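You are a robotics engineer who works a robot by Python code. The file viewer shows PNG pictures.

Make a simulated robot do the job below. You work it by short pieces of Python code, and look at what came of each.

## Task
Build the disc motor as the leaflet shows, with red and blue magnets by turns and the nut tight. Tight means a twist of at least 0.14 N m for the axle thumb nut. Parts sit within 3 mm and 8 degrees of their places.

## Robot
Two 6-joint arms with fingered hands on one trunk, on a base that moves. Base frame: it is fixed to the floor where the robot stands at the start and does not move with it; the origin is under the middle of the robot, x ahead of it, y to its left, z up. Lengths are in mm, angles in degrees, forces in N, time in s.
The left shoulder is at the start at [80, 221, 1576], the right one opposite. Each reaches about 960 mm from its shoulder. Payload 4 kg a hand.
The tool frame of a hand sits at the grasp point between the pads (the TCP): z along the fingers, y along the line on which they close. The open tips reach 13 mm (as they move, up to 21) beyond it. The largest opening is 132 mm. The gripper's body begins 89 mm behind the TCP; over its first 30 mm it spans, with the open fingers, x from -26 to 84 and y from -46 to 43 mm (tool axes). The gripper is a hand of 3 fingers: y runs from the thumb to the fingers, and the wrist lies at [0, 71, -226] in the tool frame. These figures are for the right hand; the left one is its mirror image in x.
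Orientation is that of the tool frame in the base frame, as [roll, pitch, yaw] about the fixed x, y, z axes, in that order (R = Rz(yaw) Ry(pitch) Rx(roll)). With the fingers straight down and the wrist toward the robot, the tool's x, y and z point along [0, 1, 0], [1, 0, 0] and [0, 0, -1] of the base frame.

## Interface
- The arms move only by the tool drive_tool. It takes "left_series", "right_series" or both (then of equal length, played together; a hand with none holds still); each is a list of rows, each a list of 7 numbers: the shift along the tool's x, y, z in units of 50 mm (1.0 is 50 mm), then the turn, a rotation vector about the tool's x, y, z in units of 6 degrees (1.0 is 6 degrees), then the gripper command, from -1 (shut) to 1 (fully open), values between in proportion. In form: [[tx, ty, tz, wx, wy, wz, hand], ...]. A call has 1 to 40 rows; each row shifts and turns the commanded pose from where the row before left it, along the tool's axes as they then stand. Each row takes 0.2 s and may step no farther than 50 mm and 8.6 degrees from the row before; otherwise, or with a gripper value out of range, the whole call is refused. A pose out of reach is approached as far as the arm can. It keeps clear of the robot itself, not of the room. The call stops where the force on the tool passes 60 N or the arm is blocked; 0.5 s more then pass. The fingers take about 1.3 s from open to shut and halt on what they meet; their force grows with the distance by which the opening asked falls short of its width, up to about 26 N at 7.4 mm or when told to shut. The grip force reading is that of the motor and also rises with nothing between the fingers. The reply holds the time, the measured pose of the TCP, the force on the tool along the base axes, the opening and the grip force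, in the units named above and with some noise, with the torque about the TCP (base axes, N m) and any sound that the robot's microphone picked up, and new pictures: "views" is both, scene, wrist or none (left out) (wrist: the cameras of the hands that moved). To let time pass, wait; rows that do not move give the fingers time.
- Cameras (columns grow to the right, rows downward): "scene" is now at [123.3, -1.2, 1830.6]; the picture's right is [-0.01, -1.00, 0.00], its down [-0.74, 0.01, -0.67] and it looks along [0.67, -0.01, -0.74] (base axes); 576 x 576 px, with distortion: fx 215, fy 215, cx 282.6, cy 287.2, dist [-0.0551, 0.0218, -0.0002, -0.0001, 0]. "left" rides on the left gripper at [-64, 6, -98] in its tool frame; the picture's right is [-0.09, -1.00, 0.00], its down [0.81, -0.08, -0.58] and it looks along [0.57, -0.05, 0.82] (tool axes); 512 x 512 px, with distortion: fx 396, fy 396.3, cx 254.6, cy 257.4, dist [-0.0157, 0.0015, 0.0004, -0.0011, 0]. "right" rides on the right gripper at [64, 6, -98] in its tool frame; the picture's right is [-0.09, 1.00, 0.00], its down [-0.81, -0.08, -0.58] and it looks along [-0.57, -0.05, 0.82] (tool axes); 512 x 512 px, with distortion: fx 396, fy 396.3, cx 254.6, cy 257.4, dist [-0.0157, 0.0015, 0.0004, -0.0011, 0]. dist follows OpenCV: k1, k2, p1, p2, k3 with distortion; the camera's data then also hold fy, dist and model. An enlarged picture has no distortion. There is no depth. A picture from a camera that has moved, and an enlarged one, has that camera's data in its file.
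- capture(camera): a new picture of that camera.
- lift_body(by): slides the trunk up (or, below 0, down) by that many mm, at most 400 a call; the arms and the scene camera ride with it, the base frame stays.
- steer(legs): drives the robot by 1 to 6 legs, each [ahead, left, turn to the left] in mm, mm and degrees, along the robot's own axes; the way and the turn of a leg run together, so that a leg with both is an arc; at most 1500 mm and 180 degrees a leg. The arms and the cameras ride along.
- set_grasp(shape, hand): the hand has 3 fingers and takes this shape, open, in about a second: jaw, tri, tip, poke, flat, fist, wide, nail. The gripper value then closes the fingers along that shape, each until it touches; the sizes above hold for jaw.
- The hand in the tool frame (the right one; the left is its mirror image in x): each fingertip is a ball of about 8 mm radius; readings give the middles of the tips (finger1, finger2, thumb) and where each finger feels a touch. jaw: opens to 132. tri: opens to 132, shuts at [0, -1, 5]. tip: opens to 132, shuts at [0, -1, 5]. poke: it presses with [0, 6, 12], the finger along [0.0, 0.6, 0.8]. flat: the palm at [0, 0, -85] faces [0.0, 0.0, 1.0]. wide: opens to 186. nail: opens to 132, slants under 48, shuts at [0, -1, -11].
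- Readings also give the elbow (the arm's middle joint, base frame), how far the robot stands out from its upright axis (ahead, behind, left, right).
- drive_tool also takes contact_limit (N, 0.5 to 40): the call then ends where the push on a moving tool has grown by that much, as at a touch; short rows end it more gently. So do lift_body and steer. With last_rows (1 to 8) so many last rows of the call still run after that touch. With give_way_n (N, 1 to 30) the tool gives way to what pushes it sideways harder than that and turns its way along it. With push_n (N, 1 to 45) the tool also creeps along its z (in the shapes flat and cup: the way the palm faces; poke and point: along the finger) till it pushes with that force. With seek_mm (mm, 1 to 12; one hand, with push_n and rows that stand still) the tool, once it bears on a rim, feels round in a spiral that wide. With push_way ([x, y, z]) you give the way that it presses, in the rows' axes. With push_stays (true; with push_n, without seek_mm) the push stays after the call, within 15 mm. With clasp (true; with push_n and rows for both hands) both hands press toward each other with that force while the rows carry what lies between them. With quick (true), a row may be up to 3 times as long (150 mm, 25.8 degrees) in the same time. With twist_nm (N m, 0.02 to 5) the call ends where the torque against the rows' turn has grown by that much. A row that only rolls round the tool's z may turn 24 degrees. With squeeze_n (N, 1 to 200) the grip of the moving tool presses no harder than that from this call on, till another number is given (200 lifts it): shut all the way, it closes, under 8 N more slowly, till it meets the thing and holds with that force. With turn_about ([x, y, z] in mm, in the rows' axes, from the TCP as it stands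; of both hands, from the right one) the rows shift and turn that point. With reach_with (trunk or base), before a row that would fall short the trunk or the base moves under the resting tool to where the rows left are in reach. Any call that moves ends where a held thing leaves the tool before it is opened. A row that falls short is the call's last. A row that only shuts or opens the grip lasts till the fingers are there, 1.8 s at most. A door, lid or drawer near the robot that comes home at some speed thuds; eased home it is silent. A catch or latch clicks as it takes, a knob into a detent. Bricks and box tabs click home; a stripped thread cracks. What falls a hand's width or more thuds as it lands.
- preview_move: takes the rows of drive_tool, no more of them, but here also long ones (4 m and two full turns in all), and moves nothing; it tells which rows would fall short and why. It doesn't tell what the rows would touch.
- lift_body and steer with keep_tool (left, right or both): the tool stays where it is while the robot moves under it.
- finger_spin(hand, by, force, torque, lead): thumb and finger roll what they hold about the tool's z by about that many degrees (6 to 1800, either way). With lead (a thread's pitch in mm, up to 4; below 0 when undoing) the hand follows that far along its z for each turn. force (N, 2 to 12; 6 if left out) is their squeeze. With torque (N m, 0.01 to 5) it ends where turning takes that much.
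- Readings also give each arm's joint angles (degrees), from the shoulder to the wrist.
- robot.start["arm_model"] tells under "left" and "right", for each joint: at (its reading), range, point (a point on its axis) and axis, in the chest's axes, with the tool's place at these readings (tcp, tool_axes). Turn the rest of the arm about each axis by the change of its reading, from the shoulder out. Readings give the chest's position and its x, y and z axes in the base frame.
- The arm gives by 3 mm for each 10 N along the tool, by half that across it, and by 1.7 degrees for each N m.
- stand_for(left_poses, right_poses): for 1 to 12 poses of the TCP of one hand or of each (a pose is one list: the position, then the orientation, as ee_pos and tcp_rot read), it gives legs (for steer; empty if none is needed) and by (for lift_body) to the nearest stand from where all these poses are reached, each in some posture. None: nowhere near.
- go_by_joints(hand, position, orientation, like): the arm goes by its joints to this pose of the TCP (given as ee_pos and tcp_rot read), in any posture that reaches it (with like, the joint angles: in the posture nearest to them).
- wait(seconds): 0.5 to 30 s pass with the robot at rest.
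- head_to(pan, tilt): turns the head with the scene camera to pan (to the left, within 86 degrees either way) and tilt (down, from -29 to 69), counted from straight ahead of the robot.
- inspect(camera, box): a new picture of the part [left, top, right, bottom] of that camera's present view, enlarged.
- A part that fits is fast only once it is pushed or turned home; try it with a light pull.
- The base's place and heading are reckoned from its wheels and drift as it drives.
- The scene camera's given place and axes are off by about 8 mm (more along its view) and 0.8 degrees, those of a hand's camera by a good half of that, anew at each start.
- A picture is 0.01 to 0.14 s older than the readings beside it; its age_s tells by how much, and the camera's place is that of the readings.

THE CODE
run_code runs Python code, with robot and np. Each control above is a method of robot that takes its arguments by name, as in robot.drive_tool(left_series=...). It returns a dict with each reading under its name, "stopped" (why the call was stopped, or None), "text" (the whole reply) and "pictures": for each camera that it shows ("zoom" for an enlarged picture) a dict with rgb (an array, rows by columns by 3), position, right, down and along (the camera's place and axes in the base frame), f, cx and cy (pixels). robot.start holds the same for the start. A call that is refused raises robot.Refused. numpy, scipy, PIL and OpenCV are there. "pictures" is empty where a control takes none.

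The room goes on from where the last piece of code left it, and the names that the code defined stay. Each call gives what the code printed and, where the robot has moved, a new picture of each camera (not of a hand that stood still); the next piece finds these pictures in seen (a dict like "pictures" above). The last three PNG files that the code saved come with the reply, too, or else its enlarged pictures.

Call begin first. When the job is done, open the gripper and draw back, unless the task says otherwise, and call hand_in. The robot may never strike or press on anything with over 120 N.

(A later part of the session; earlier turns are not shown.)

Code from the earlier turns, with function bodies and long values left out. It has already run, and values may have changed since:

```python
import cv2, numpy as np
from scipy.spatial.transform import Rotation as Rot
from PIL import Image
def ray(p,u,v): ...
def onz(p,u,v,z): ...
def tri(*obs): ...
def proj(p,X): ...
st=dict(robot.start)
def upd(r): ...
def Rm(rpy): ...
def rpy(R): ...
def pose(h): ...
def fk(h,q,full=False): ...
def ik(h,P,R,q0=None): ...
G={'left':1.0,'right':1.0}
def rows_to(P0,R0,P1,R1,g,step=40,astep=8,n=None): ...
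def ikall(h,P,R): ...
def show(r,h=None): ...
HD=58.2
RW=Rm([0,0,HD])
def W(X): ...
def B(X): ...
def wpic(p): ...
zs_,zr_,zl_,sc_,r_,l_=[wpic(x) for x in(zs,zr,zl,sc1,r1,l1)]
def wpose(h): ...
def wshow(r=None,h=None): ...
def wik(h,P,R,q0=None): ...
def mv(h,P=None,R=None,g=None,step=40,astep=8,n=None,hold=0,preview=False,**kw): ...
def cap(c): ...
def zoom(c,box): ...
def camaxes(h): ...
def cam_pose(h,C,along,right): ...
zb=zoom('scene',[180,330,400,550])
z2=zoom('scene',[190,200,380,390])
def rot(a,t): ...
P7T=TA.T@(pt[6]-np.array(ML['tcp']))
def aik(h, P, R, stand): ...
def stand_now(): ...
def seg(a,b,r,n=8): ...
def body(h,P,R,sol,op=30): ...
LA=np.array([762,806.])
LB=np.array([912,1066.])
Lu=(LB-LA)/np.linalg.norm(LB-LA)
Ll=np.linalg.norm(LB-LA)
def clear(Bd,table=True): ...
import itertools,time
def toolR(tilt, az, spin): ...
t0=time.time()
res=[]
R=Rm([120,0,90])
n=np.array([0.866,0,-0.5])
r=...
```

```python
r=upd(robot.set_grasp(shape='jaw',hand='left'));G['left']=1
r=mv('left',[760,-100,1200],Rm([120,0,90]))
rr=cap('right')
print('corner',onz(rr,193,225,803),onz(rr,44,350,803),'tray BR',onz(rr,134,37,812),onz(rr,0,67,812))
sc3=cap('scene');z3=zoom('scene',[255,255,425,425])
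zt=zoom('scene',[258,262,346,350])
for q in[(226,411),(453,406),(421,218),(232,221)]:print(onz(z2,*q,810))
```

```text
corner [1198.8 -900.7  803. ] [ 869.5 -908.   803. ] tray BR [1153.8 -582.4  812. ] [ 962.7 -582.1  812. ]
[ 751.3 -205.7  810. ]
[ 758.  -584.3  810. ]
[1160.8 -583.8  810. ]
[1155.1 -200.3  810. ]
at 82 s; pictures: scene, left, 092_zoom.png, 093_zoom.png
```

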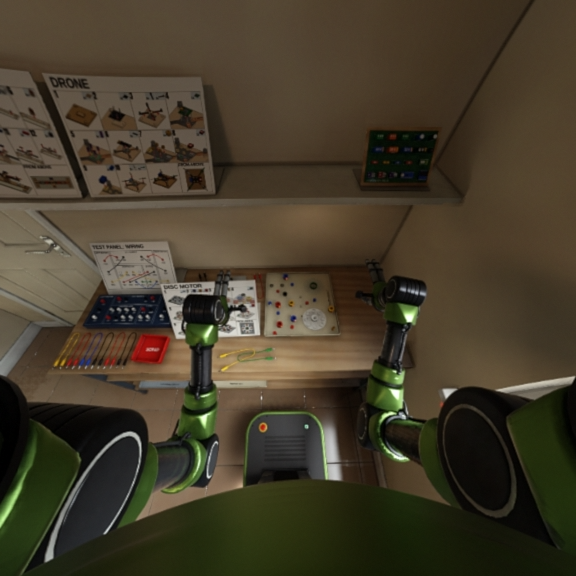

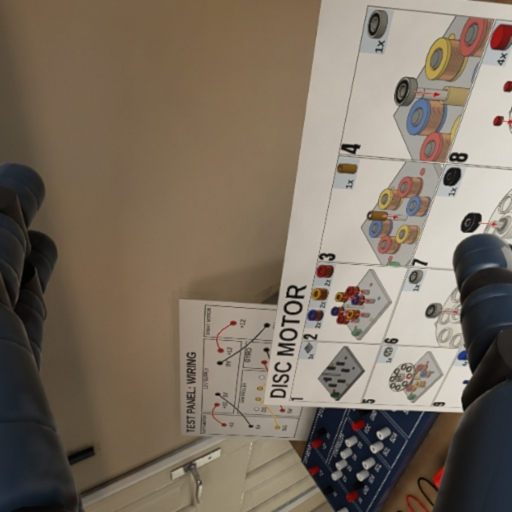

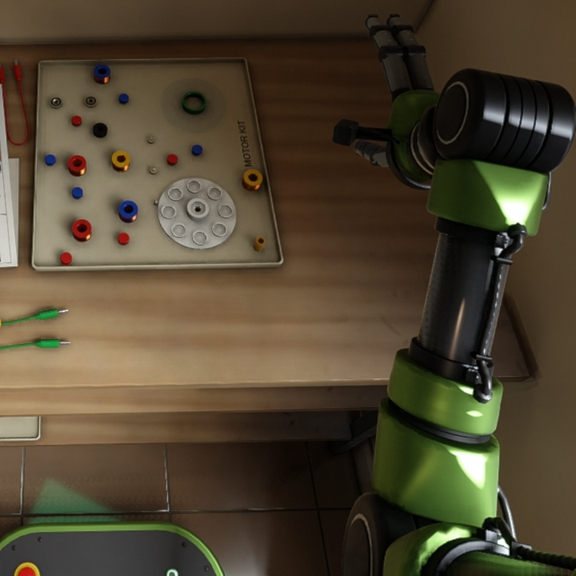

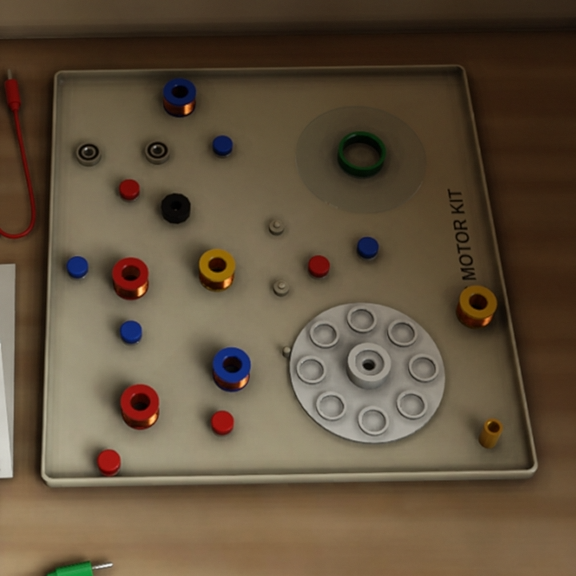

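```python
def xz(p1,u1,v1,p2,u2,v2):
    o1,d1=ray(p1,u1,v1);o2,d2=ray(p2,u2,v2)
    t=np.linalg.solve(np.c_[d1[[0,2]],-d2[[0,2]]],(o2-o1)[[0,2]]);return o1+t[0]*d1
print('top',xz(z3,100,385,zb,400,61),'mid',xz(z3,100,415,zb,400,103),'low',xz(z3,100,444,zb,400,141))
print('basefront',[onz(z3,100,523,z) for z in(150,300)])
def leafR(a,tilt=25,inpl=0):
    # hand for pinching the leaflet's top; a = turn of leaflet about vertical
    t=np.radians(tilt);z=-np.array([np.sin(t),0,np.cos(t)]);y=np.array([-np.cos(t),0,np.sin(t)])
    return Rm([0,0,a])@np.stack([np.cross(y,z),y,z],1)@Rm([0,inpl,0])
P0=np.array([897,30,1040.])
for h,sy in(('right',-60),('right',-120),('right',-180)):
 for cz in(1500,1420,1350):
  stand=(320,sy,0,cz);out=[]
  for P,a in[(P0,0),(P0+[0,0,90],0),([880,-250,1130],-20),([880,-500,1130],-55),([880,-750,1130],-90),([880,-770,1040],-90)]:
    s=[x[0] for x in aik(h,np.array(P,float),leafR(a),stand) if x[0][5]<0]
    out.append(np.round(s[0][[0,1,3,4,5,6]]).astype(int).tolist() if s else None)
  print(h,stand,out)
```

```text
top [ 587.2 -305.8  805.2] mid [ 600.7 -308.2  547.1] low [ 603.8 -310.8  259.8]
basefront [array([ 474.1, -310.2,  150. ]), array([ 462.4, -308.8,  300. ])]
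right (320, -60, 0, 1500) [[-30, 40, 62, -8, -89, -150], [-30, 44, 71, -8, -102, -152], [-2, 29, 98, -6, -113, -161], [26, 35, 87, -8, -109, -154], [46, 62, 34, -10, -86, -136], None]
right (320, -60, 0, 1420) [[-30, 43, 70, -8, -100, -152], [-30, 49, 75, -8, -111, -153], None, None, [46, 65, 42, -10, -96, -138], None]
right (320, -60, 0, 1350) [[-30, 48, 74, -8, -109, -153], None, None, None, [46, 70, 43, -11, -103, -139], [47, 70, 29, -10, -88, -138]]
right (320, -120, 0, 1500) [[-35, 47, 49, -9, -84, -145], [-35, 50, 59, -9, -97, -147], [-9, 29, 97, -8, -113, -155], [20, 31, 93, -9, -112, -150], [42, 51, 57, -11, -98, -135], [44, 53, 38, -11, -81, -133]]
right (320, -120, 0, 1420) [[-35, 49, 59, -9, -96, -147], [-35, 54, 64, -9, -106, -148], None, None, [42, 56, 62, -12, -107, -137], [44, 54, 50, -11, -93, -135]]
right (320, -120, 0, 1350) [[-35, 53, 63, -9, -104, -148], [-35, 60, 65, -9, -113, -149], None, None, [42, 61, 63, -12, -113, -138], [44, 57, 55, -11, -102, -137]]
right (320, -180, 0, 1500) [[-39, 62, 21, -10, -71, -139], [-39, 58, 42, -9, -89, -142], [-15, 31, 94, -9, -112, -149], None, [38, 44, 71, -12, -105, -132], [40, 43, 57, -11, -90, -131]]
right (320, -180, 0, 1420) [[-39, 58, 41, -9, -88, -141], [-39, 62, 49, -10, -99, -143], None, None, None, [40, 45, 66, -12, -102, -133]]
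right (320, -180, 0, 1350) [[-39, 61, 48, -9, -97, -143], [-39, 67, 50, -10, -105, -144], None, None, None, [40, 49, 70, -12, -110, -135]]
at 82 s; pictures: none, as the robot has not moved
```

```python
r=mv('left',[720,120,1220],Rm([120,0,90]))
r=upd(robot.steer(legs=[[0,185,0],[88,0,0]]));wshow(r);print(stand_now())
sc4=cap('scene');z4=zoom('scene',[190,250,400,420])
for cz in(1576,1540,1500):
  stand=stand_now()[:3]+(cz,);out=[]
  for P,a in[(P0,0),(P0+[0,0,70],0),([930,-120,1110],0),([950,-300,1110],0),([950,-450,1110],-45),([930,-600,1110],-90),([880,-770,1110],-90),([880,-770,1040],-90)]:
    s=[x[0] for x in aik('right',np.array(P,float),leafR(a),stand) if x[0][5]<0]
    out.append(np.round(s[0][[0,1,3,4,5,6]]).astype(int).tolist() if s else None)
  print(cz,out)
```

```text
stopped=None t=87.1
 left P [ 806.1  292.7 1219.9] rpy [119.8   0.1  90. ] F [ 0.1 -0.2  0.6] M [0.03, 0.01, 0.0] w 131.8 gf 0.1 q [39, -2, 0, 132, 14, -114, -31]
 right P [ 885.2 -428.  1201.1] rpy [119.8  -0.1  90. ] F [-0.7  0.2 -0.8] M [0.0, 0.0, 0.01] w 131.6 gf 0.1 q [14, 0, 0, 126, 5, -107, -12]
(np.float64(318.0273636039342), np.float64(-119.913535512598), -0.30000000000000426, 1575.6)
1576 [[-35, 53, 26, -9, -66, -142], [-35, 48, 46, -9, -82, -145], [-22, 39, 63, -5, -88, -159], None, [13, 36, 69, -8, -92, -149], [28, 39, 63, -13, -95, -120], [43, 54, 35, -11, -79, -132], None]
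1540 [[-35, 49, 39, -9, -76, -144], [-35, 48, 52, -9, -88, -146], [-22, 40, 68, -5, -94, -160], None, [13, 37, 73, -8, -97, -150], [28, 40, 67, -13, -100, -122], [43, 53, 42, -11, -85, -134], [43, 58, 21, -12, -69, -130]]
1500 [[-35, 48, 47, -9, -83, -145], [-35, 49, 57, -9, -94, -147], [-22, 41, 71, -5, -99, -160], None, [13, 39, 76, -8, -102, -150], [28, 42, 71, -14, -105, -123], [43, 54, 48, -11, -91, -135], [43, 54, 36, -11, -80, -133]]
at 87 s; pictures: scene, right, left, 098_zoom.png
```

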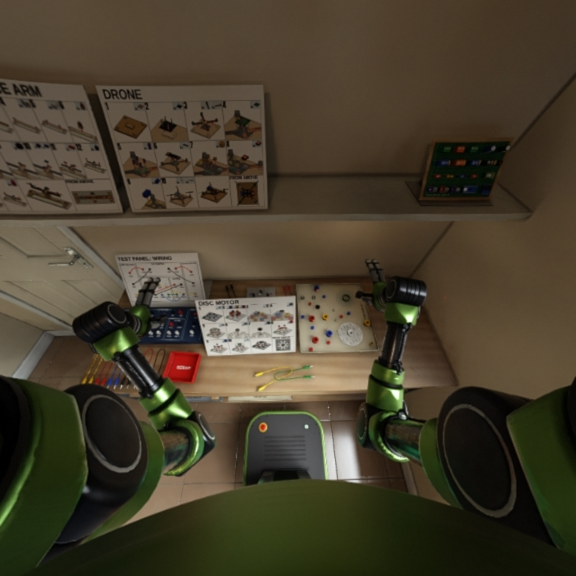

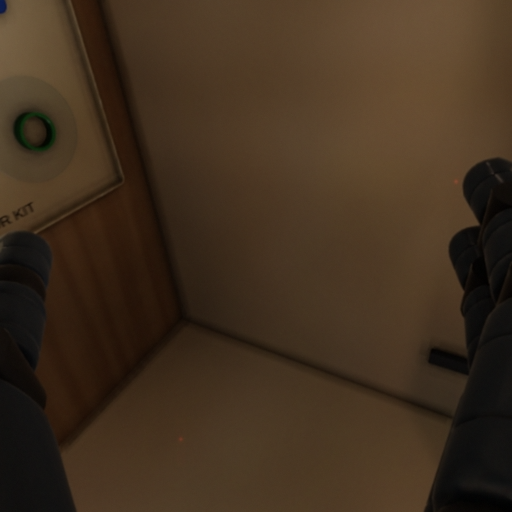

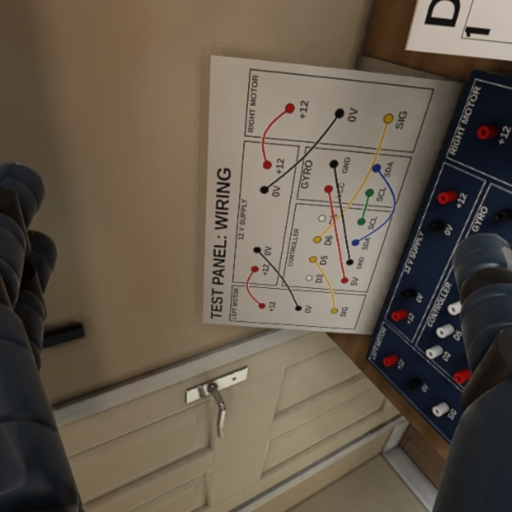

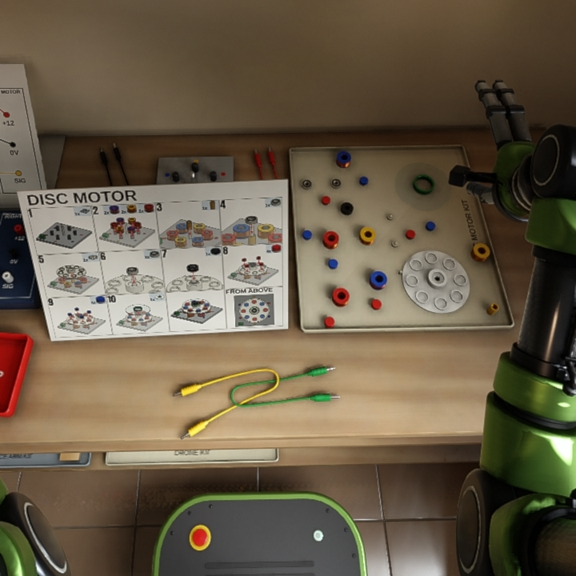

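```python
def crop(p,box,s=6):
    return np.array(Image.fromarray(p['rgb']).crop(box).resize(((box[2]-box[0])*s,(box[3]-box[1])*s),Image.BICUBIC))
l4=cap('left')
Image.fromarray(np.hstack([crop(sc_,(320,160,400,240)),crop(sc4,(320,160,400,240))])).save('a.png')
for p in(sc_,sc4): print(p['rgb'][190:230,340:350].mean((1,2)).round())
print('TL',tri((l4,406,50),(z4,17,190)))
for q,z in[((17,190),1062),((288,179),1062),((50,341),806),((288,329),806)]: print(onz(z4,*q,z))
```

```text
[57. 56. 56. 57. 57. 58. 57. 60. 75. 82. 82. 81. 79. 78. 75. 72. 72. 74. 77. 79. 82. 84. 88. 90. 92. 93. 94. 95. 96. 96. 96. 96. 96. 96. 97. 96. 96. 95. 95.
 95.]
[47. 47. 47. 47. 47. 48. 48. 47. 48. 48. 47. 47. 47. 48. 47. 47. 47. 48. 48. 48. 48. 49. 48. 52. 68. 70. 69. 70. 69. 67. 73. 85. 89. 88. 88. 88. 88. 87. 87.
 87.]
TL (array([ 906.3,  250.7, 1055.4]), [5.5, 5.5])
[ 896.4  243.5 1062. ]
[ 914.1 -177.4 1062. ]
[742.2 236.2 806. ]
[ 760.9 -183.9  806. ]
at 87 s; pictures: a.png
```

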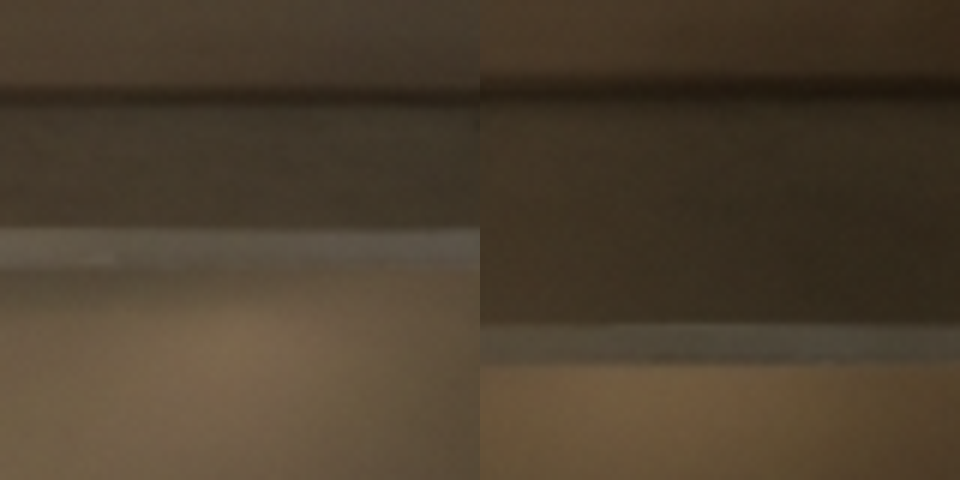

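```python
print(xz(sc_,345,204.3,sc4,345,220.3),xz(sc_,345,197.7,sc4,345,213.6))
def stand_now():
    x,y,hd=st['robot x, y, heading'];p=W([x,y,0]);return (float(p[0]),float(p[1]),hd-HD,st['chest position'][2])
def gj(h,P,R,fam=-1):
    P=np.array(P,float);s=[x[0] for x in aik(h,P,R,stand_now()) if x[0][5]*fam>0]
    assert s,'no ik'
    r=upd(robot.go_by_joints(hand=h,position=B(P).tolist(),orientation=rpy(RW@R).tolist(),like=s[0].tolist()))
    return r
r=upd(robot.lift_body(by=-50));wshow(r)
for P in([850,-420,1080],[880,-420,1080]):
    print([x[0] for x in aik('right',np.array(P,float),leafR(-40,10),stand_now())])
```

```text
[ 978.4 -265.5 1396. ] [ 962.  -254.5 1432.6]
stopped=None t=88.4
 left P [ 807.8  293.9 1170.4] rpy [119.8   0.1  90. ] F [ 0.6  0.4 -0.1] M [-0.0, 0.02, -0.01] w 131.8 gf 0.1 q [39, -2, 0, 132, 14, -114, -31]
 right P [ 886.4 -426.2 1151. ] rpy [119.8  -0.1  90. ] F [-0.7  0.6 -0.2] M [-0.02, -0.01, -0.01] w 131.6 gf 0.1 q [14, 0, 0, 126, 5, -107, -12]
[array([   7.5,   12.8,    0. ,  107.7,  -15.5,  -94.6, -152.7])]
[array([   7. ,   17. ,    0. ,  101.8,  -15.7,  -93. , -151.8])]
at 88 s; pictures: scene, right, left
```

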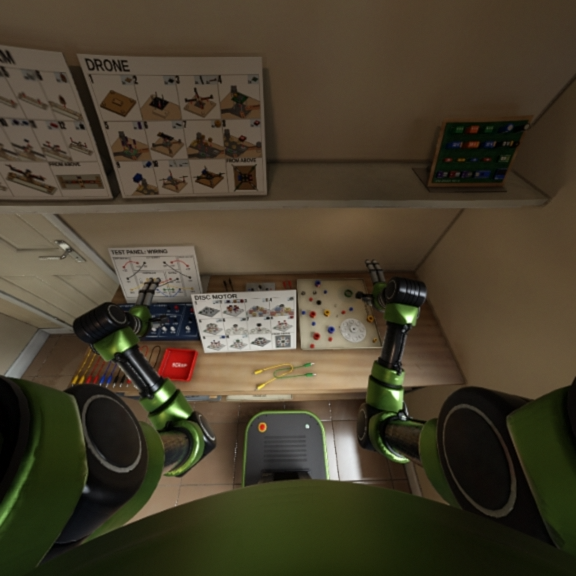

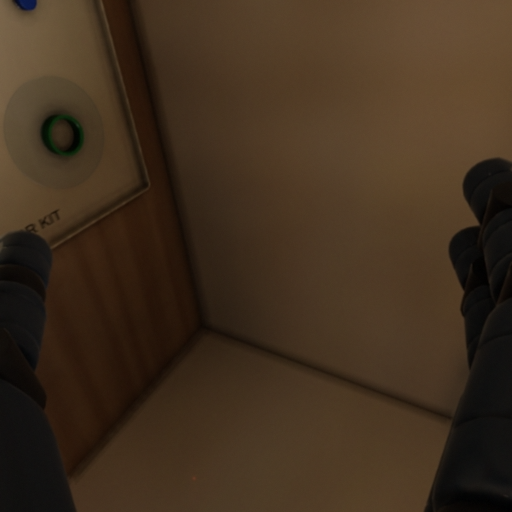

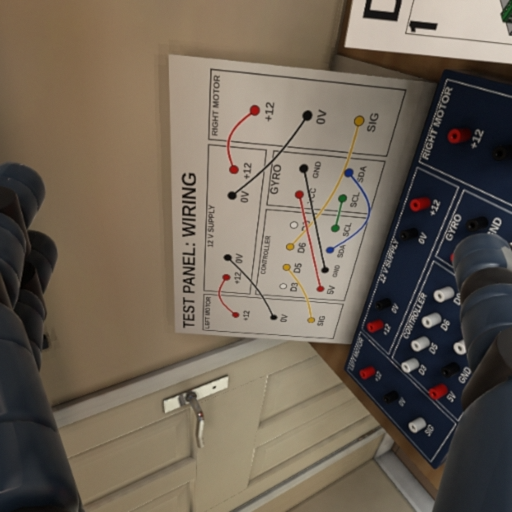

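```python
r=gj('right',[850,-450,1090],leafR(-40,10));wshow(r,'right')
def chk(h,P,R,fam=-1,n=8,op=30):
    P0,R0=wpose(h);P=np.array(P,float);rv=Rot.from_matrix(R0.T@R).as_rotvec();o=[]
    for t in np.linspace(0,1,n+1)[1:]:
        Pi=P0+t*(P-P0);Ri=R0@Rot.from_rotvec(t*rv).as_matrix()
        s=[x for x in aik(h,Pi,Ri,stand_now()) if x[0][5]*fam>0]
        o.append(np.round(s[0][0][[3,4,5,6]]).astype(int).tolist() if s else None)
    return o
print(chk('right',[880,-280,1125],leafR(-25,12)))
r=mv('right',[880,-280,1125],leafR(-25,12),g=-0.1);wshow(r,'right')
print(chk('right',[905,-60,1120],leafR(2.5,15)))
```

```text
stopped=None t=91.7
 right P [ 849.7 -448.8 1091.3] rpy [ 169.6   -0.  -130.1] F [-0.4  0.1  0.3] M [0.01, -0.01, -0.01] w 131.6 gf 0.0 q [12, 14, 0, 109, -14, -96, -156]
[[108, -14, -96, -156], [108, -14, -97, -155], [108, -14, -98, -155], [108, -15, -99, -154], [107, -15, -100, -154], [107, -15, -100, -153], [106, -15, -101, -153], [105, -15, -101, -153]]
stopped=None t=94.0
 right P [ 878.4 -282.1 1124. ] rpy [ 168.2   -0.2 -115.2] F [ 0.4 -0.3 -0.2] M [-0.01, 0.0, 0.0] w 59.3 gf 0.0 q [-9, 20, 0, 106, -16, -102, -153]
[[103, -15, -101, -153], [101, -15, -100, -153], [98, -14, -99, -153], [95, -14, -98, -154], [92, -13, -97, -154], [89, -13, -96, -155], [84, -12, -94, -155], [80, -11, -92, -156]]
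at 94 s; pictures: scene, right
```

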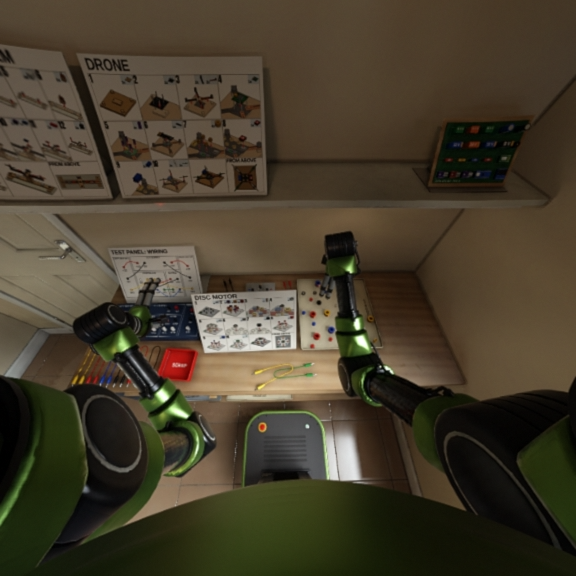

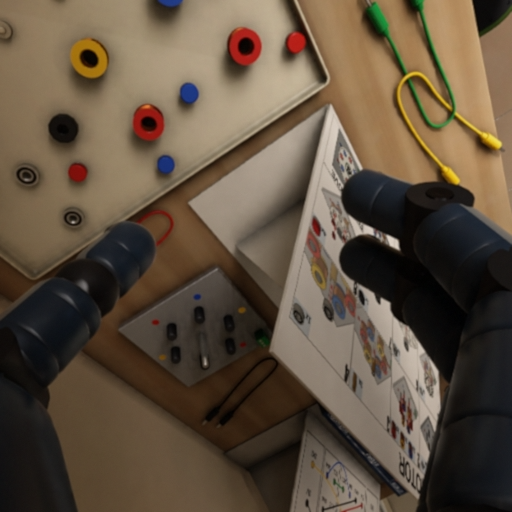

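```python
r5=cap('right')
print(tri((r5,272,352),(z4,288,179)),onz(r5,330,104,806),onz(r5,188,202,806))
r=mv('right',[907,-20,1112],leafR(2.5,15));wshow(r,'right')
r6=cap('right');l6=cap('left')
```

```text
(array([ 914.7, -176.7, 1065.6]), [2.5, 2.5]) [ 770.5 -176.   806. ] [ 958.4 -171.8  806. ]
stopped=None t=96.2
 right P [ 905.5  -19.1 1112.1] rpy [165.1  -0.1 -87.5] F [-0.2  0.5  0.8] M [0.0, 0.01, 0.02] w 59.3 gf 0.0 q [-33, 37, 0, 75, -12, -90, -152]
at 96 s; pictures: scene, right
```

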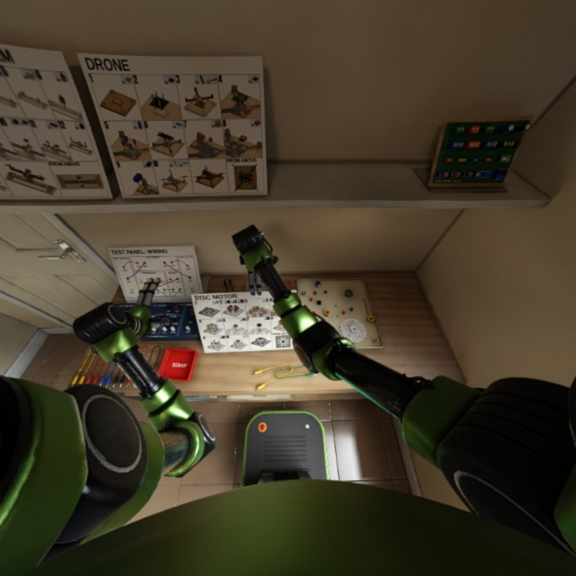

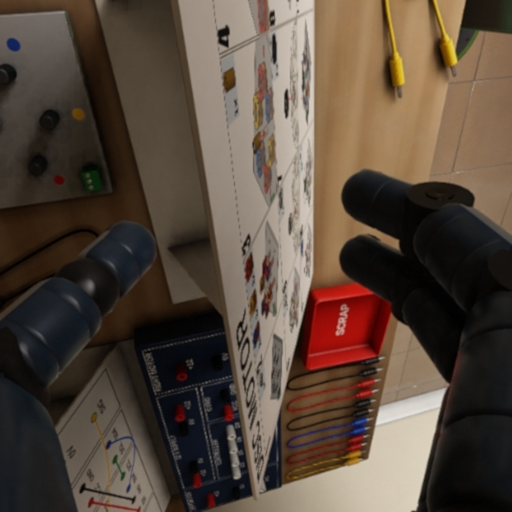

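```python
TL,e=tri((r6,256,498),(z4,17,190),(l4,406,50));print(TL,e)
print(onz(r6,197,150,1064),onz(r6,178,0,1064))
Rl=leafR(2.3,23)
r=mv('right',[915,33,1090],Rl)
r=mv('right',[896,33,1043],Rl,step=8,contact_limit=3);wshow(r,'right')
```

```text
[ 905.5  250.5 1058.3] [2.3, 6.7, 4.4]
[ 916.8  -32.7 1064. ] [ 916.4  -79.5 1064. ]
stopped=None t=100.2
 right P [ 896.7   33.1 1044. ] rpy [157.2   0.1 -87.8] F [-0.8 -0.1  0.2] M [0.03, -0.01, -0.01] w 59.3 gf 0.1 q [-36, 45, 0, 49, -10, -80, -146]
at 100 s; pictures: scene, right
```

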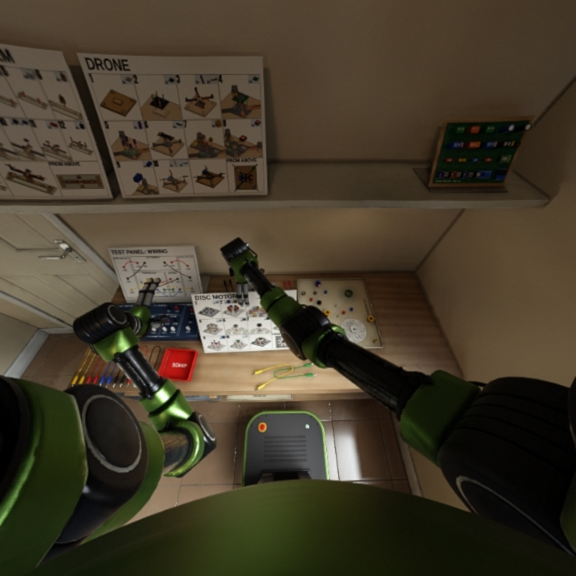

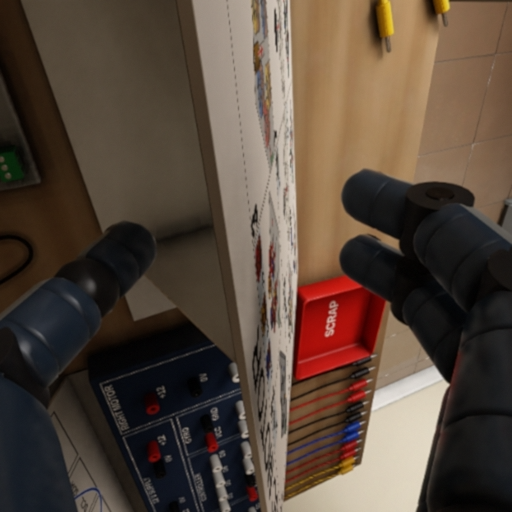

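```python
LEAF_HOME=wpose('right')
for g in(-0.6,-0.8,-1): r=mv('right',g=g,n=1)
r=mv('right',n=1,hold=3);wshow(r,'right');print(r['right_fingertips']);print(r['text'][-900:])
P,R=wpose('right')
r=mv('right',P+[0,0,25],R,step=5,hold=3,contact_limit=15);wshow(r,'right')
z=zoom('scene',[180,230,320,370])
```

```text
stopped=None t=104.9
 right P [ 896.4   32.2 1044.1] rpy [157.1   0.1 -87.9] F [-0.7 -0.3 -0.5] M [-0.01, 0.06, 0.0] w 1.4 gf 26.7 q [-36, 45, 0, 49, -9, -80, -146]
[[12.0, 6.8, 4.0], [-12.0, 5.9, 4.1], [0.3, -8.1, 2.8]]
3.7, -113.5, -31.1]
left_elbow: [1018.8, -481.8, 1154.0]
right_ee_pos: [1339.9, -121.4, 1044.1]
right_tcp_rot: [157.1, 0.1, -29.7]
right_ft_force: [-0.1, -0.8, -0.5]
right_mean force: [-0.09, -0.54, -0.06]
right_moment: [-0.06, 0.02, 0.0]
right_grip_width: 1.4
right_finger_force: 26.7
right_shape: jaw
right_fingertips: [[12.0, 6.8, 4.0], [-12.0, 5.9, 4.1], [0.3, -8.1, 2.8]]
right_touch: [[12.0, 1.0, 4.7], [-10.9, 0.7, 4.5], [0.0, -1.9, 2.0]]
right_joint angles: [-36.0, 45.4, 0.0, 49.0, -9.4, -80.0, -146.0]
right_elbow: [1372.4, -449.3, 1293.4]
right joints allow a turn about the tool's z of: [30.0, -20.0]
trunk travel left (down, up): [-779.0, 61.0]
robot x, y, heading: [1164.5, -693.0, 57.9]
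stands out: [676.0, 290.0, 470.0, 319.0]
chest position: [1164.3, -687.1, 1528.4]
chest axes: [[0.532, 0.8467, -0.0025], [-0.8467, 0.532, -0.0015], [0.0001, 0.0029, 1.0]]
head pan, tilt: [0.0, 55.0]
stopped=None t=106.7
 right P [ 896.9   33.  1067.7] rpy [157.2   0.1 -87.9] F [-0.3 -0.2 -2.9] M [-0.02, -0.01, -0.02] w 2.2 gf 25.7 q [-36, 45, 0, 53, -9, -84, -147]
at 107 s; pictures: scene, right, 119_zoom.png
```

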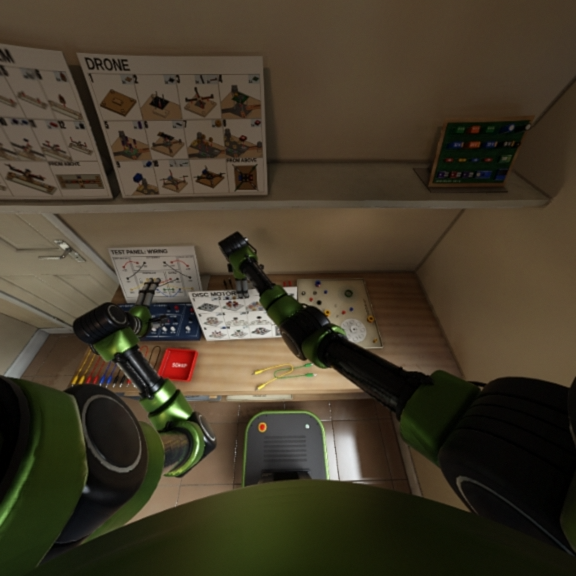

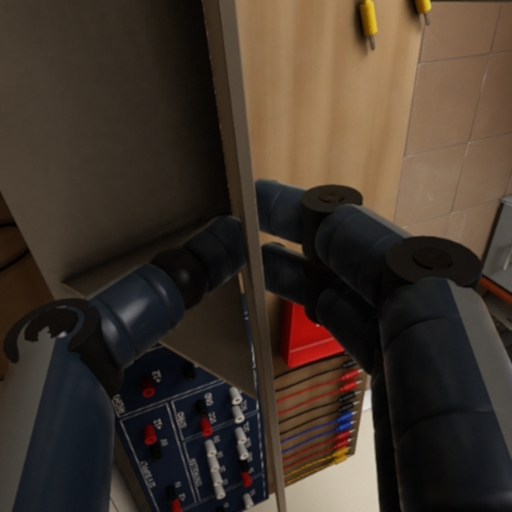

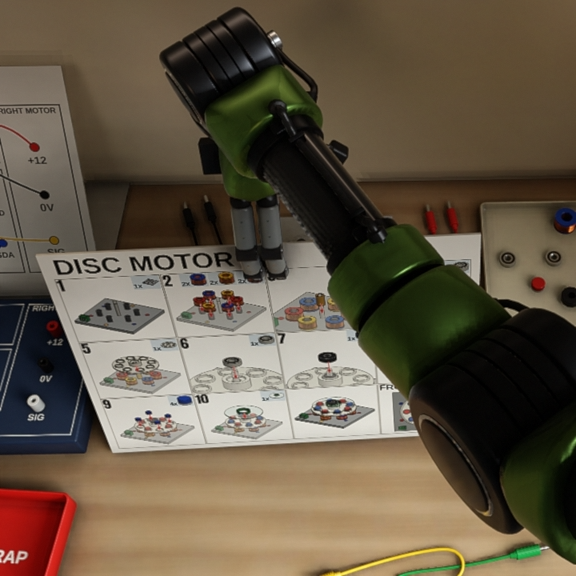

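```python
r=mv('right',[865,33,1095],leafR(2.3,19),step=6,contact_limit=6);wshow(r,'right')
r=mv('right',[865,33,1130],leafR(2.3,15),step=6,hold=6,contact_limit=6);wshow(r,'right')
z=zoom('scene',[180,230,320,370]);l7=cap('left')
```

```text
stopped=None t=108.9
 right P [ 864.2   31.9 1093.5] rpy [160.7  -0.4 -87.4] F [ 0.3 -0.3 -1.8] M [0.02, -0.03, 0.0] w 1.8 gf 26.2 q [-39, 39, 0, 70, -12, -91, -146]
stopped=None t=111.8
 right P [ 867.9   33.9 1133.1] rpy [164.9   0.2 -87.6] F [ 0.1  0.2 -2.4] M [-0.01, 0.05, -0.01] w 1.8 gf 26.4 q [-40, 38, 0, 77, -15, -94, -147]
at 112 s; pictures: scene, right, 123_zoom.png
```

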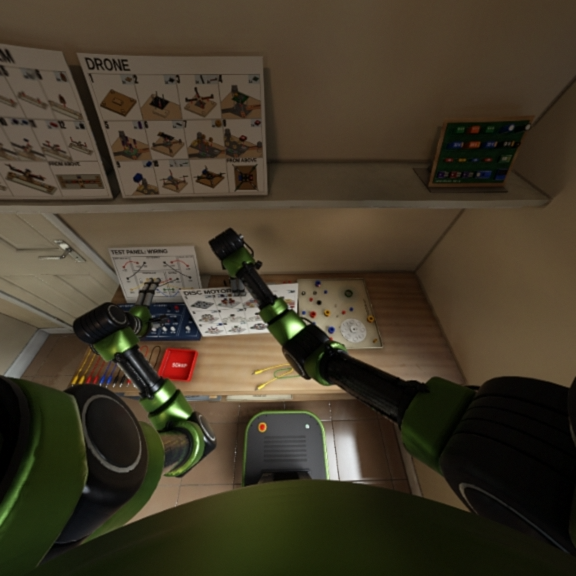

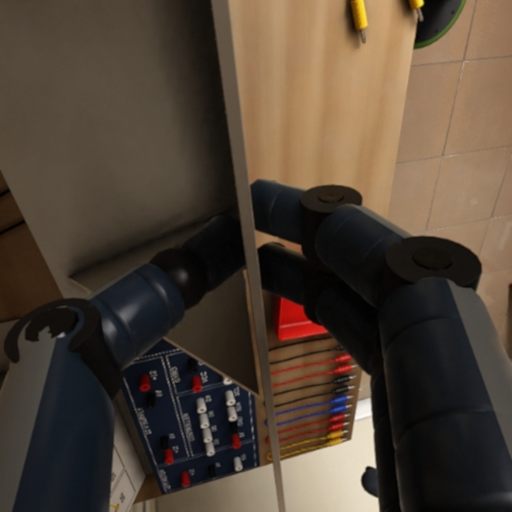

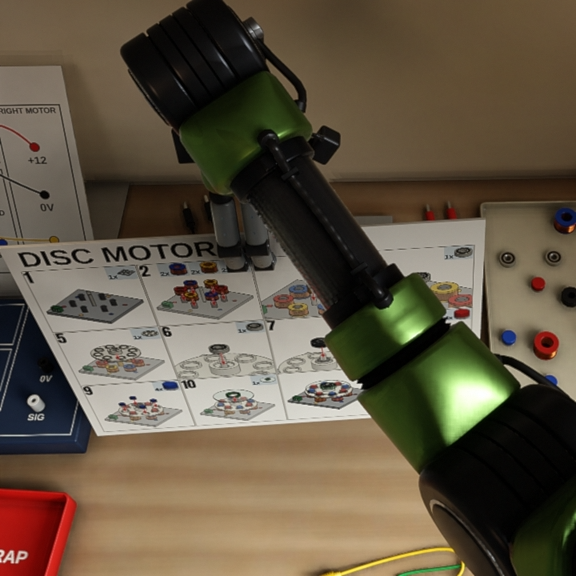

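```python
for P,a in[([870,-120,1137],-5),([880,-290,1137],-25),([880,-480,1137],-55)]:
    c=chk('right',P,leafR(a,14));print(c)
    if None in c: break
    r=mv('right',P,leafR(a,14),step=12,astep=2.5);wshow(r,'right')
    if r['stopped']:break
```

```text
[[78, -14, -95, -148], [82, -14, -96, -149], [85, -14, -97, -150], [87, -14, -98, -151], [90, -14, -99, -151], [92, -14, -100, -152], [95, -13, -100, -153], [97, -13, -101, -154]]
stopped=None t=115.0
 right P [ 869.5 -119.5 1135.4] rpy [166.1   0.2 -95.3] F [ 0.6 -0.2 -2.5] M [0.01, 0.02, -0.02] w 1.3 gf 25.9 q [-26, 26, 0, 98, -13, -101, -154]
[[98, -13, -101, -154], [100, -14, -102, -154], [101, -14, -103, -154], [102, -14, -103, -154], [103, -14, -103, -154], [104, -14, -104, -154], [104, -14, -104, -154], [104, -14, -104, -154]]
stopped=None t=119.1
 right P [ 880.1 -290.5 1136. ] rpy [ 165.9    0.1 -114.7] F [-0.1  0.8 -2.8] M [0.02, 0.01, 0.0] w 1.5 gf 26.0 q [-7, 22, 0, 106, -14, -105, -155]
[[105, -14, -104, -154], [105, -14, -105, -153], [105, -15, -105, -152], [104, -15, -105, -151], [104, -16, -105, -150], [103, -16, -105, -149], [102, -16, -105, -148], [101, -17, -104, -147]]
stopped=None t=123.0
 right P [ 877.7 -480.  1137.5] rpy [ 166.2   -0.1 -145.2] F [-0.   0.2 -2.2] M [0.01, 0.03, -0.03] w 1.4 gf 25.8 q [15, 24, 0, 103, -17, -105, -148]
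at 123 s; pictures: scene, right
```

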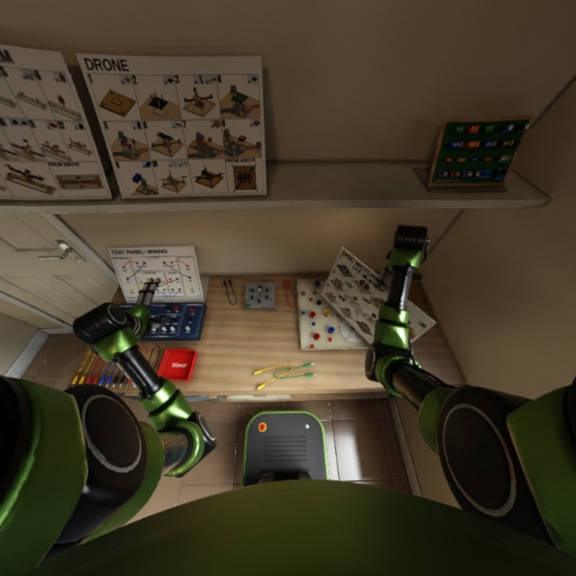

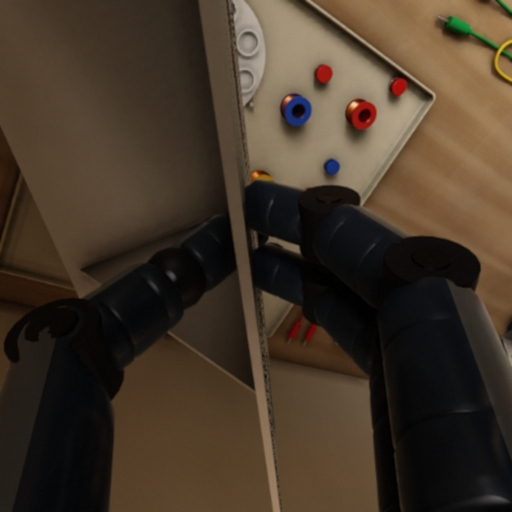

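```python
for P,a in[([880,-600,1137],-82),([880,-690,1130],-91)]:
    c=chk('right',P,leafR(a,14));print(c)
    if None in c: break
    r=mv('right',P,leafR(a,14),step=10,astep=2.5,hold=3);wshow(r,'right')
z=zoom('scene',[320,220,490,390])
```

```text
[[100, -18, -105, -146], [99, -18, -105, -144], [98, -19, -105, -143], [96, -20, -105, -141], [95, -20, -105, -139], [93, -21, -105, -137], [91, -21, -105, -135], [90, -22, -104, -134]]
stopped=None t=126.8
 right P [ 882.  -597.4 1137.2] rpy [ 165.8    0.  -171.8] F [-0.  -0.7 -2. ] M [-0.01, 0.02, -0.01] w 1.2 gf 25.9 q [27, 31, 0, 91, -22, -105, -134]
[[88, -22, -104, -133], [87, -22, -103, -133], [85, -22, -103, -132], [83, -22, -102, -132], [82, -22, -101, -132], [80, -22, -100, -131], [78, -22, -100, -131], [76, -22, -99, -130]]
stopped=None t=129.6
 right P [ 875.4 -693.8 1128.8] rpy [166.   -0.2 178.8] F [ 0.2 -0.6 -2.9] M [-0.02, -0.0, 0.03] w 1.2 gf 26.3 q [35, 38, 0, 78, -22, -99, -131]
at 130 s; pictures: scene, right, 132_zoom.png
```

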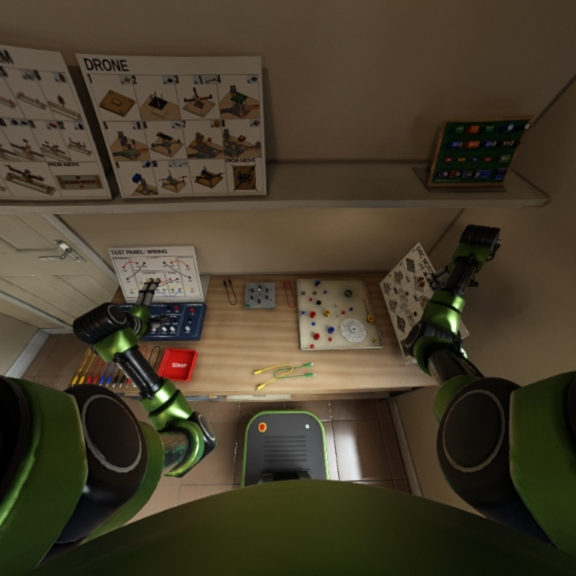

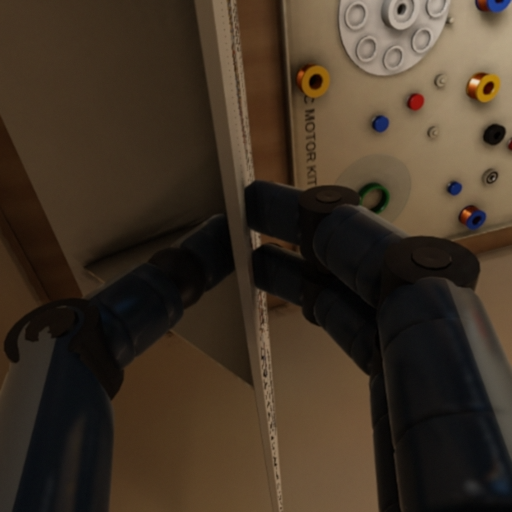

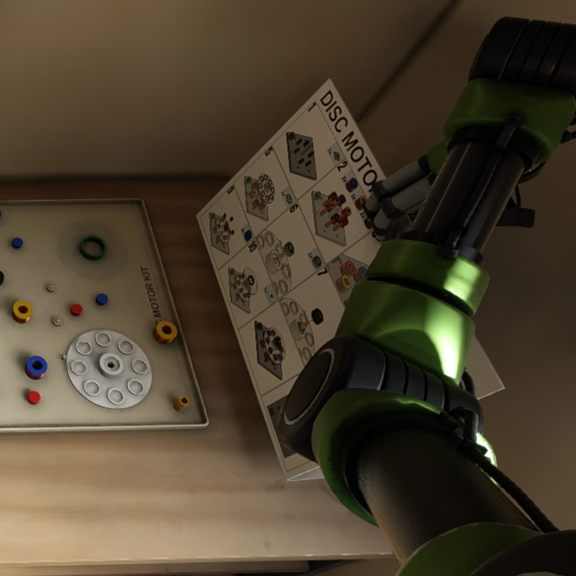

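```python
print(onz(z,196,218,860),onz(z,287,480,860))
R=leafR(-91,14)
r=mv('right',[875,-692,1085],R,step=8,contact_limit=4);wshow(r,'right')
r=mv('right',[875,-692,1070],R,step=2,hold=3,contact_limit=2);wshow(r,'right')
print(r.get('right_mean force'))
```

```text
[1083.7 -635.7  860. ] [ 673.3 -642.2  860. ]
stopped=None t=131.8
 right P [ 879.5 -691.8 1084.6] rpy [165.8   0.2 178.7] F [ 0.1 -0.7 -2.1] M [-0.01, 0.02, -0.03] w 1.2 gf 25.7 q [35, 36, 0, 74, -21, -94, -128]
STOP stopped in row 10 (right hand): the force on the tool changed by as much as was asked; the commanded pose now lies on the row's line, as far along as the tool got
stopped=stopped in row 10 (right hand): the force on the tool changed by as much as was asked; the commanded pose now lies on the row's line, as far along as the tool got t=134.2
 right P [ 874.8 -691.7 1074.5] rpy [166.1   0.2 179. ] F [-0.2 -0.5 -1.7] M [0.02, 0.01, -0.02] w 1.2 gf 25.2 q [35, 34, 0, 74, -21, -92, -128]
[0.51, 1.14, -0.62]
at 134 s; pictures: scene, right
```

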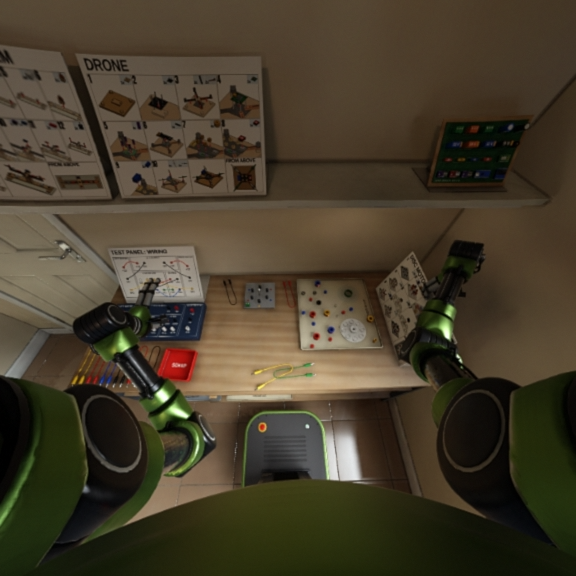

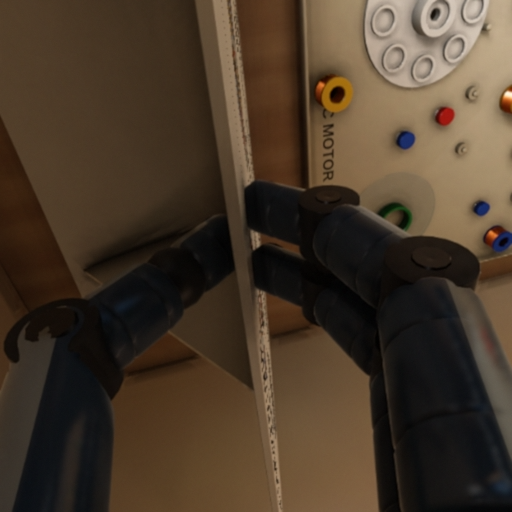

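```python
print(chk('right',[875,-773,1044],leafR(-91,18)))
for th,tl in[(17,15),(23,17),(27,18),(29.3,18)]:
    t=np.radians(th)
    r=mv('right',[875,-639-274*np.sin(t),805+274*np.cos(t)],leafR(-91,tl),step=5,hold=2,contact_limit=6);wshow(r,'right');print(np.array(r.get('right_mean force',[0,0,0]))@RW)
    if r['stopped']:break
z=zoom('scene',[320,220,490,390])
```

```text
[[70, -21, -90, -128], [67, -20, -89, -128], [64, -19, -87, -129], [61, -19, -86, -129], [57, -18, -84, -129], [53, -18, -82, -129], [49, -17, -80, -130], [44, -17, -78, -130]]
stopped=None t=136.0
 right P [ 875.2 -718.9 1067.2] rpy [165.4   0.  179.1] F [-0.6 -0.2 -1.2] M [0.06, -0.04, -0.03] w 1.2 gf 26.1 q [37, 38, 0, 67, -20, -89, -129]
[-0.9 -0.3 -0.6]
stopped=None t=137.8
 right P [ 874.2 -744.8 1056.7] rpy [162.9  -0.3 179.2] F [ 0.8  0.7 -0.2] M [0.07, -0.02, 0.01] w 1.3 gf 25.7 q [40, 42, 0, 58, -18, -85, -130]
[ 0.7 -1.1 -0.8]
stopped=None t=139.4
 right P [ 875.4 -763.8 1048.8] rpy [162.    0.  178.8] F [-0.2  0.1 -1.9] M [0.09, -0.04, 0.02] w 1.4 gf 26.0 q [42, 45, 0, 51, -17, -81, -130]
[ 0.2 -0.1 -1.6]
stopped=None t=140.6
 right P [ 875.4 -774.6 1042.9] rpy [162.1   0.1 178.8] F [-0.3 -0.2  1.7] M [0.09, -0.03, -0.07] w 1.9 gf 25.7 q [42, 47, 0, 46, -17, -78, -130]
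[-0.6 -0.3  1.3]
at 141 s; pictures: scene, right, 141_zoom.png
```

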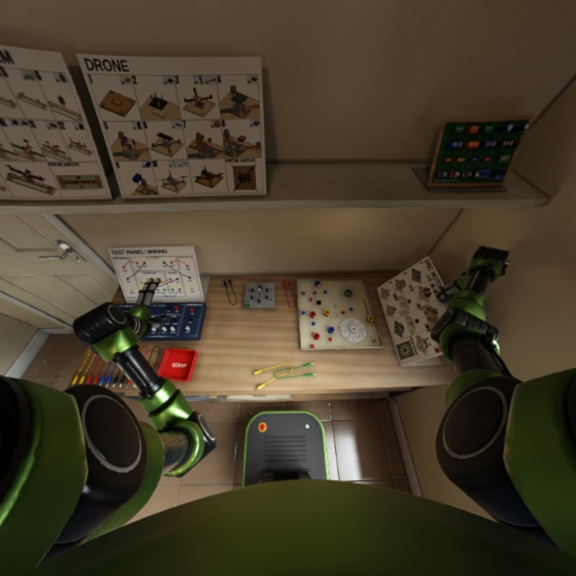

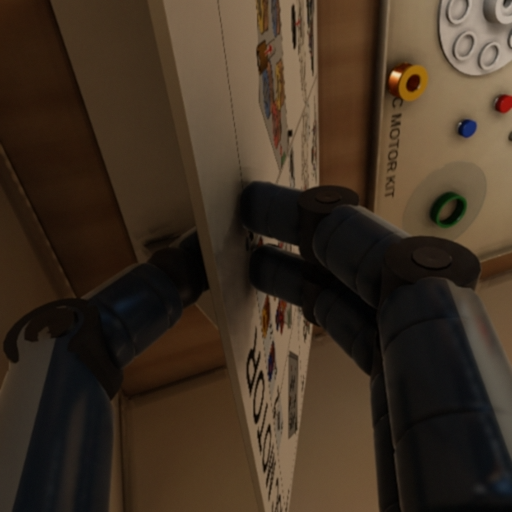

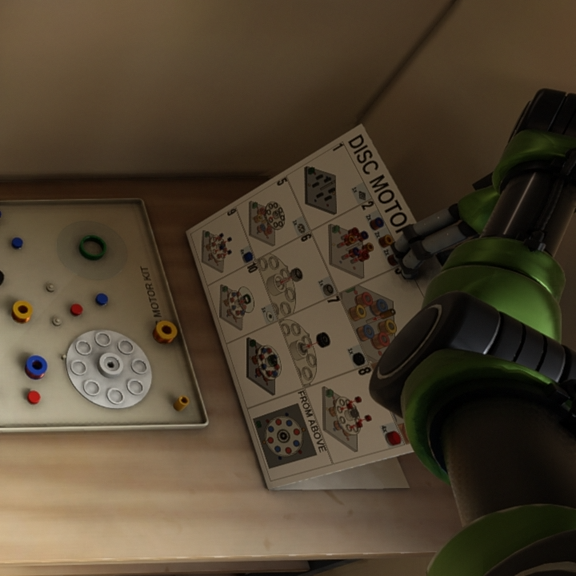

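```python
LEAF_PARK=wpose('right')
r=mv('right',g=-0.75,n=1);r=mv('right',g=-0.4,n=1);wshow(r,'right')
r=mv('right',[875,-784,1085],leafR(-91,14),step=8,contact_limit=4);wshow(r,'right')
r=mv('right',[875,-775,1115],leafR(-91,10),step=8,contact_limit=4);wshow(r,'right')
if not r['stopped']:
    r=mv('right',[880,-600,1115],leafR(-80,5),step=20)
    print(chk('right',[880,-420,1000],leafR(-60,0)))
    r=mv('right',[880,-420,1000],leafR(-60,0),step=30,g=0.3);wshow(r,'right')
```

```text
stopped=None t=143.4
 right P [ 876.4 -774.7 1044.9] rpy [162.2   0.1 178.7] F [-0.1  0.1  0.4] M [-0.01, -0.01, -0.02] w 39.4 gf 0.0 q [42, 47, 0, 47, -17, -79, -130]
stopped=None t=145.6
 right P [ 871.8 -782.  1082.3] rpy [165.4   0.  179.3] F [0.1 0.9 0.3] M [-0.01, 0.01, 0.01] w 39.8 gf 0.0 q [42, 46, 0, 55, -19, -84, -132]
stopped=None t=147.6
 right P [ 877.  -774.2 1114.2] rpy [170.1   0.  178.8] F [-0.1  0.  -0.3] M [0.0, -0.02, -0.03] w 39.8 gf 0.0 q [40, 44, 0, 64, -23, -88, -132]
[[94, -29, -95, -133], [95, -29, -94, -132], [96, -30, -92, -131], [96, -30, -90, -130], [96, -31, -89, -129], [96, -32, -87, -128], [96, -32, -85, -126], [95, -33, -83, -125]]
stopped=None t=152.3
 right P [ 878.1 -418.1 1003.6] rpy [-179.9    0.  -150.4] F [-0.3  0.1 -0.2] M [-0.02, 0.01, 0.04] w 84.6 gf 0.0 q [2, 10, 0, 97, -34, -84, -125]
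at 152 s; pictures: scene, right
```

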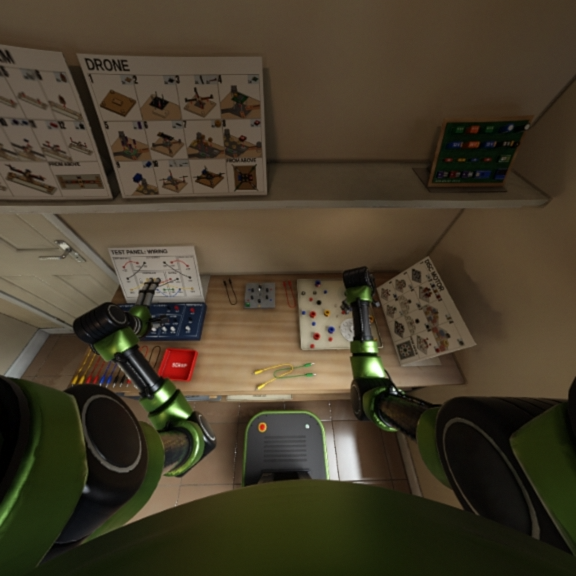

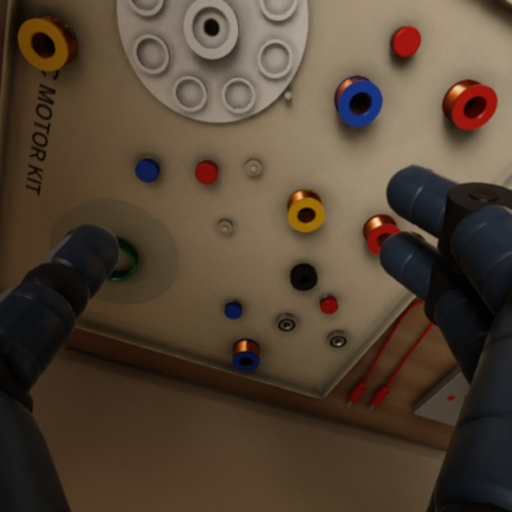

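```python
a=zoom('right',[130,70,330,270]);b=zoom('right',[210,240,360,390]);c=zoom('right',[110,0,310,200])
```

```text
at 152 s; pictures: 150_zoom.png, 151_zoom.png, 152_zoom.png
```

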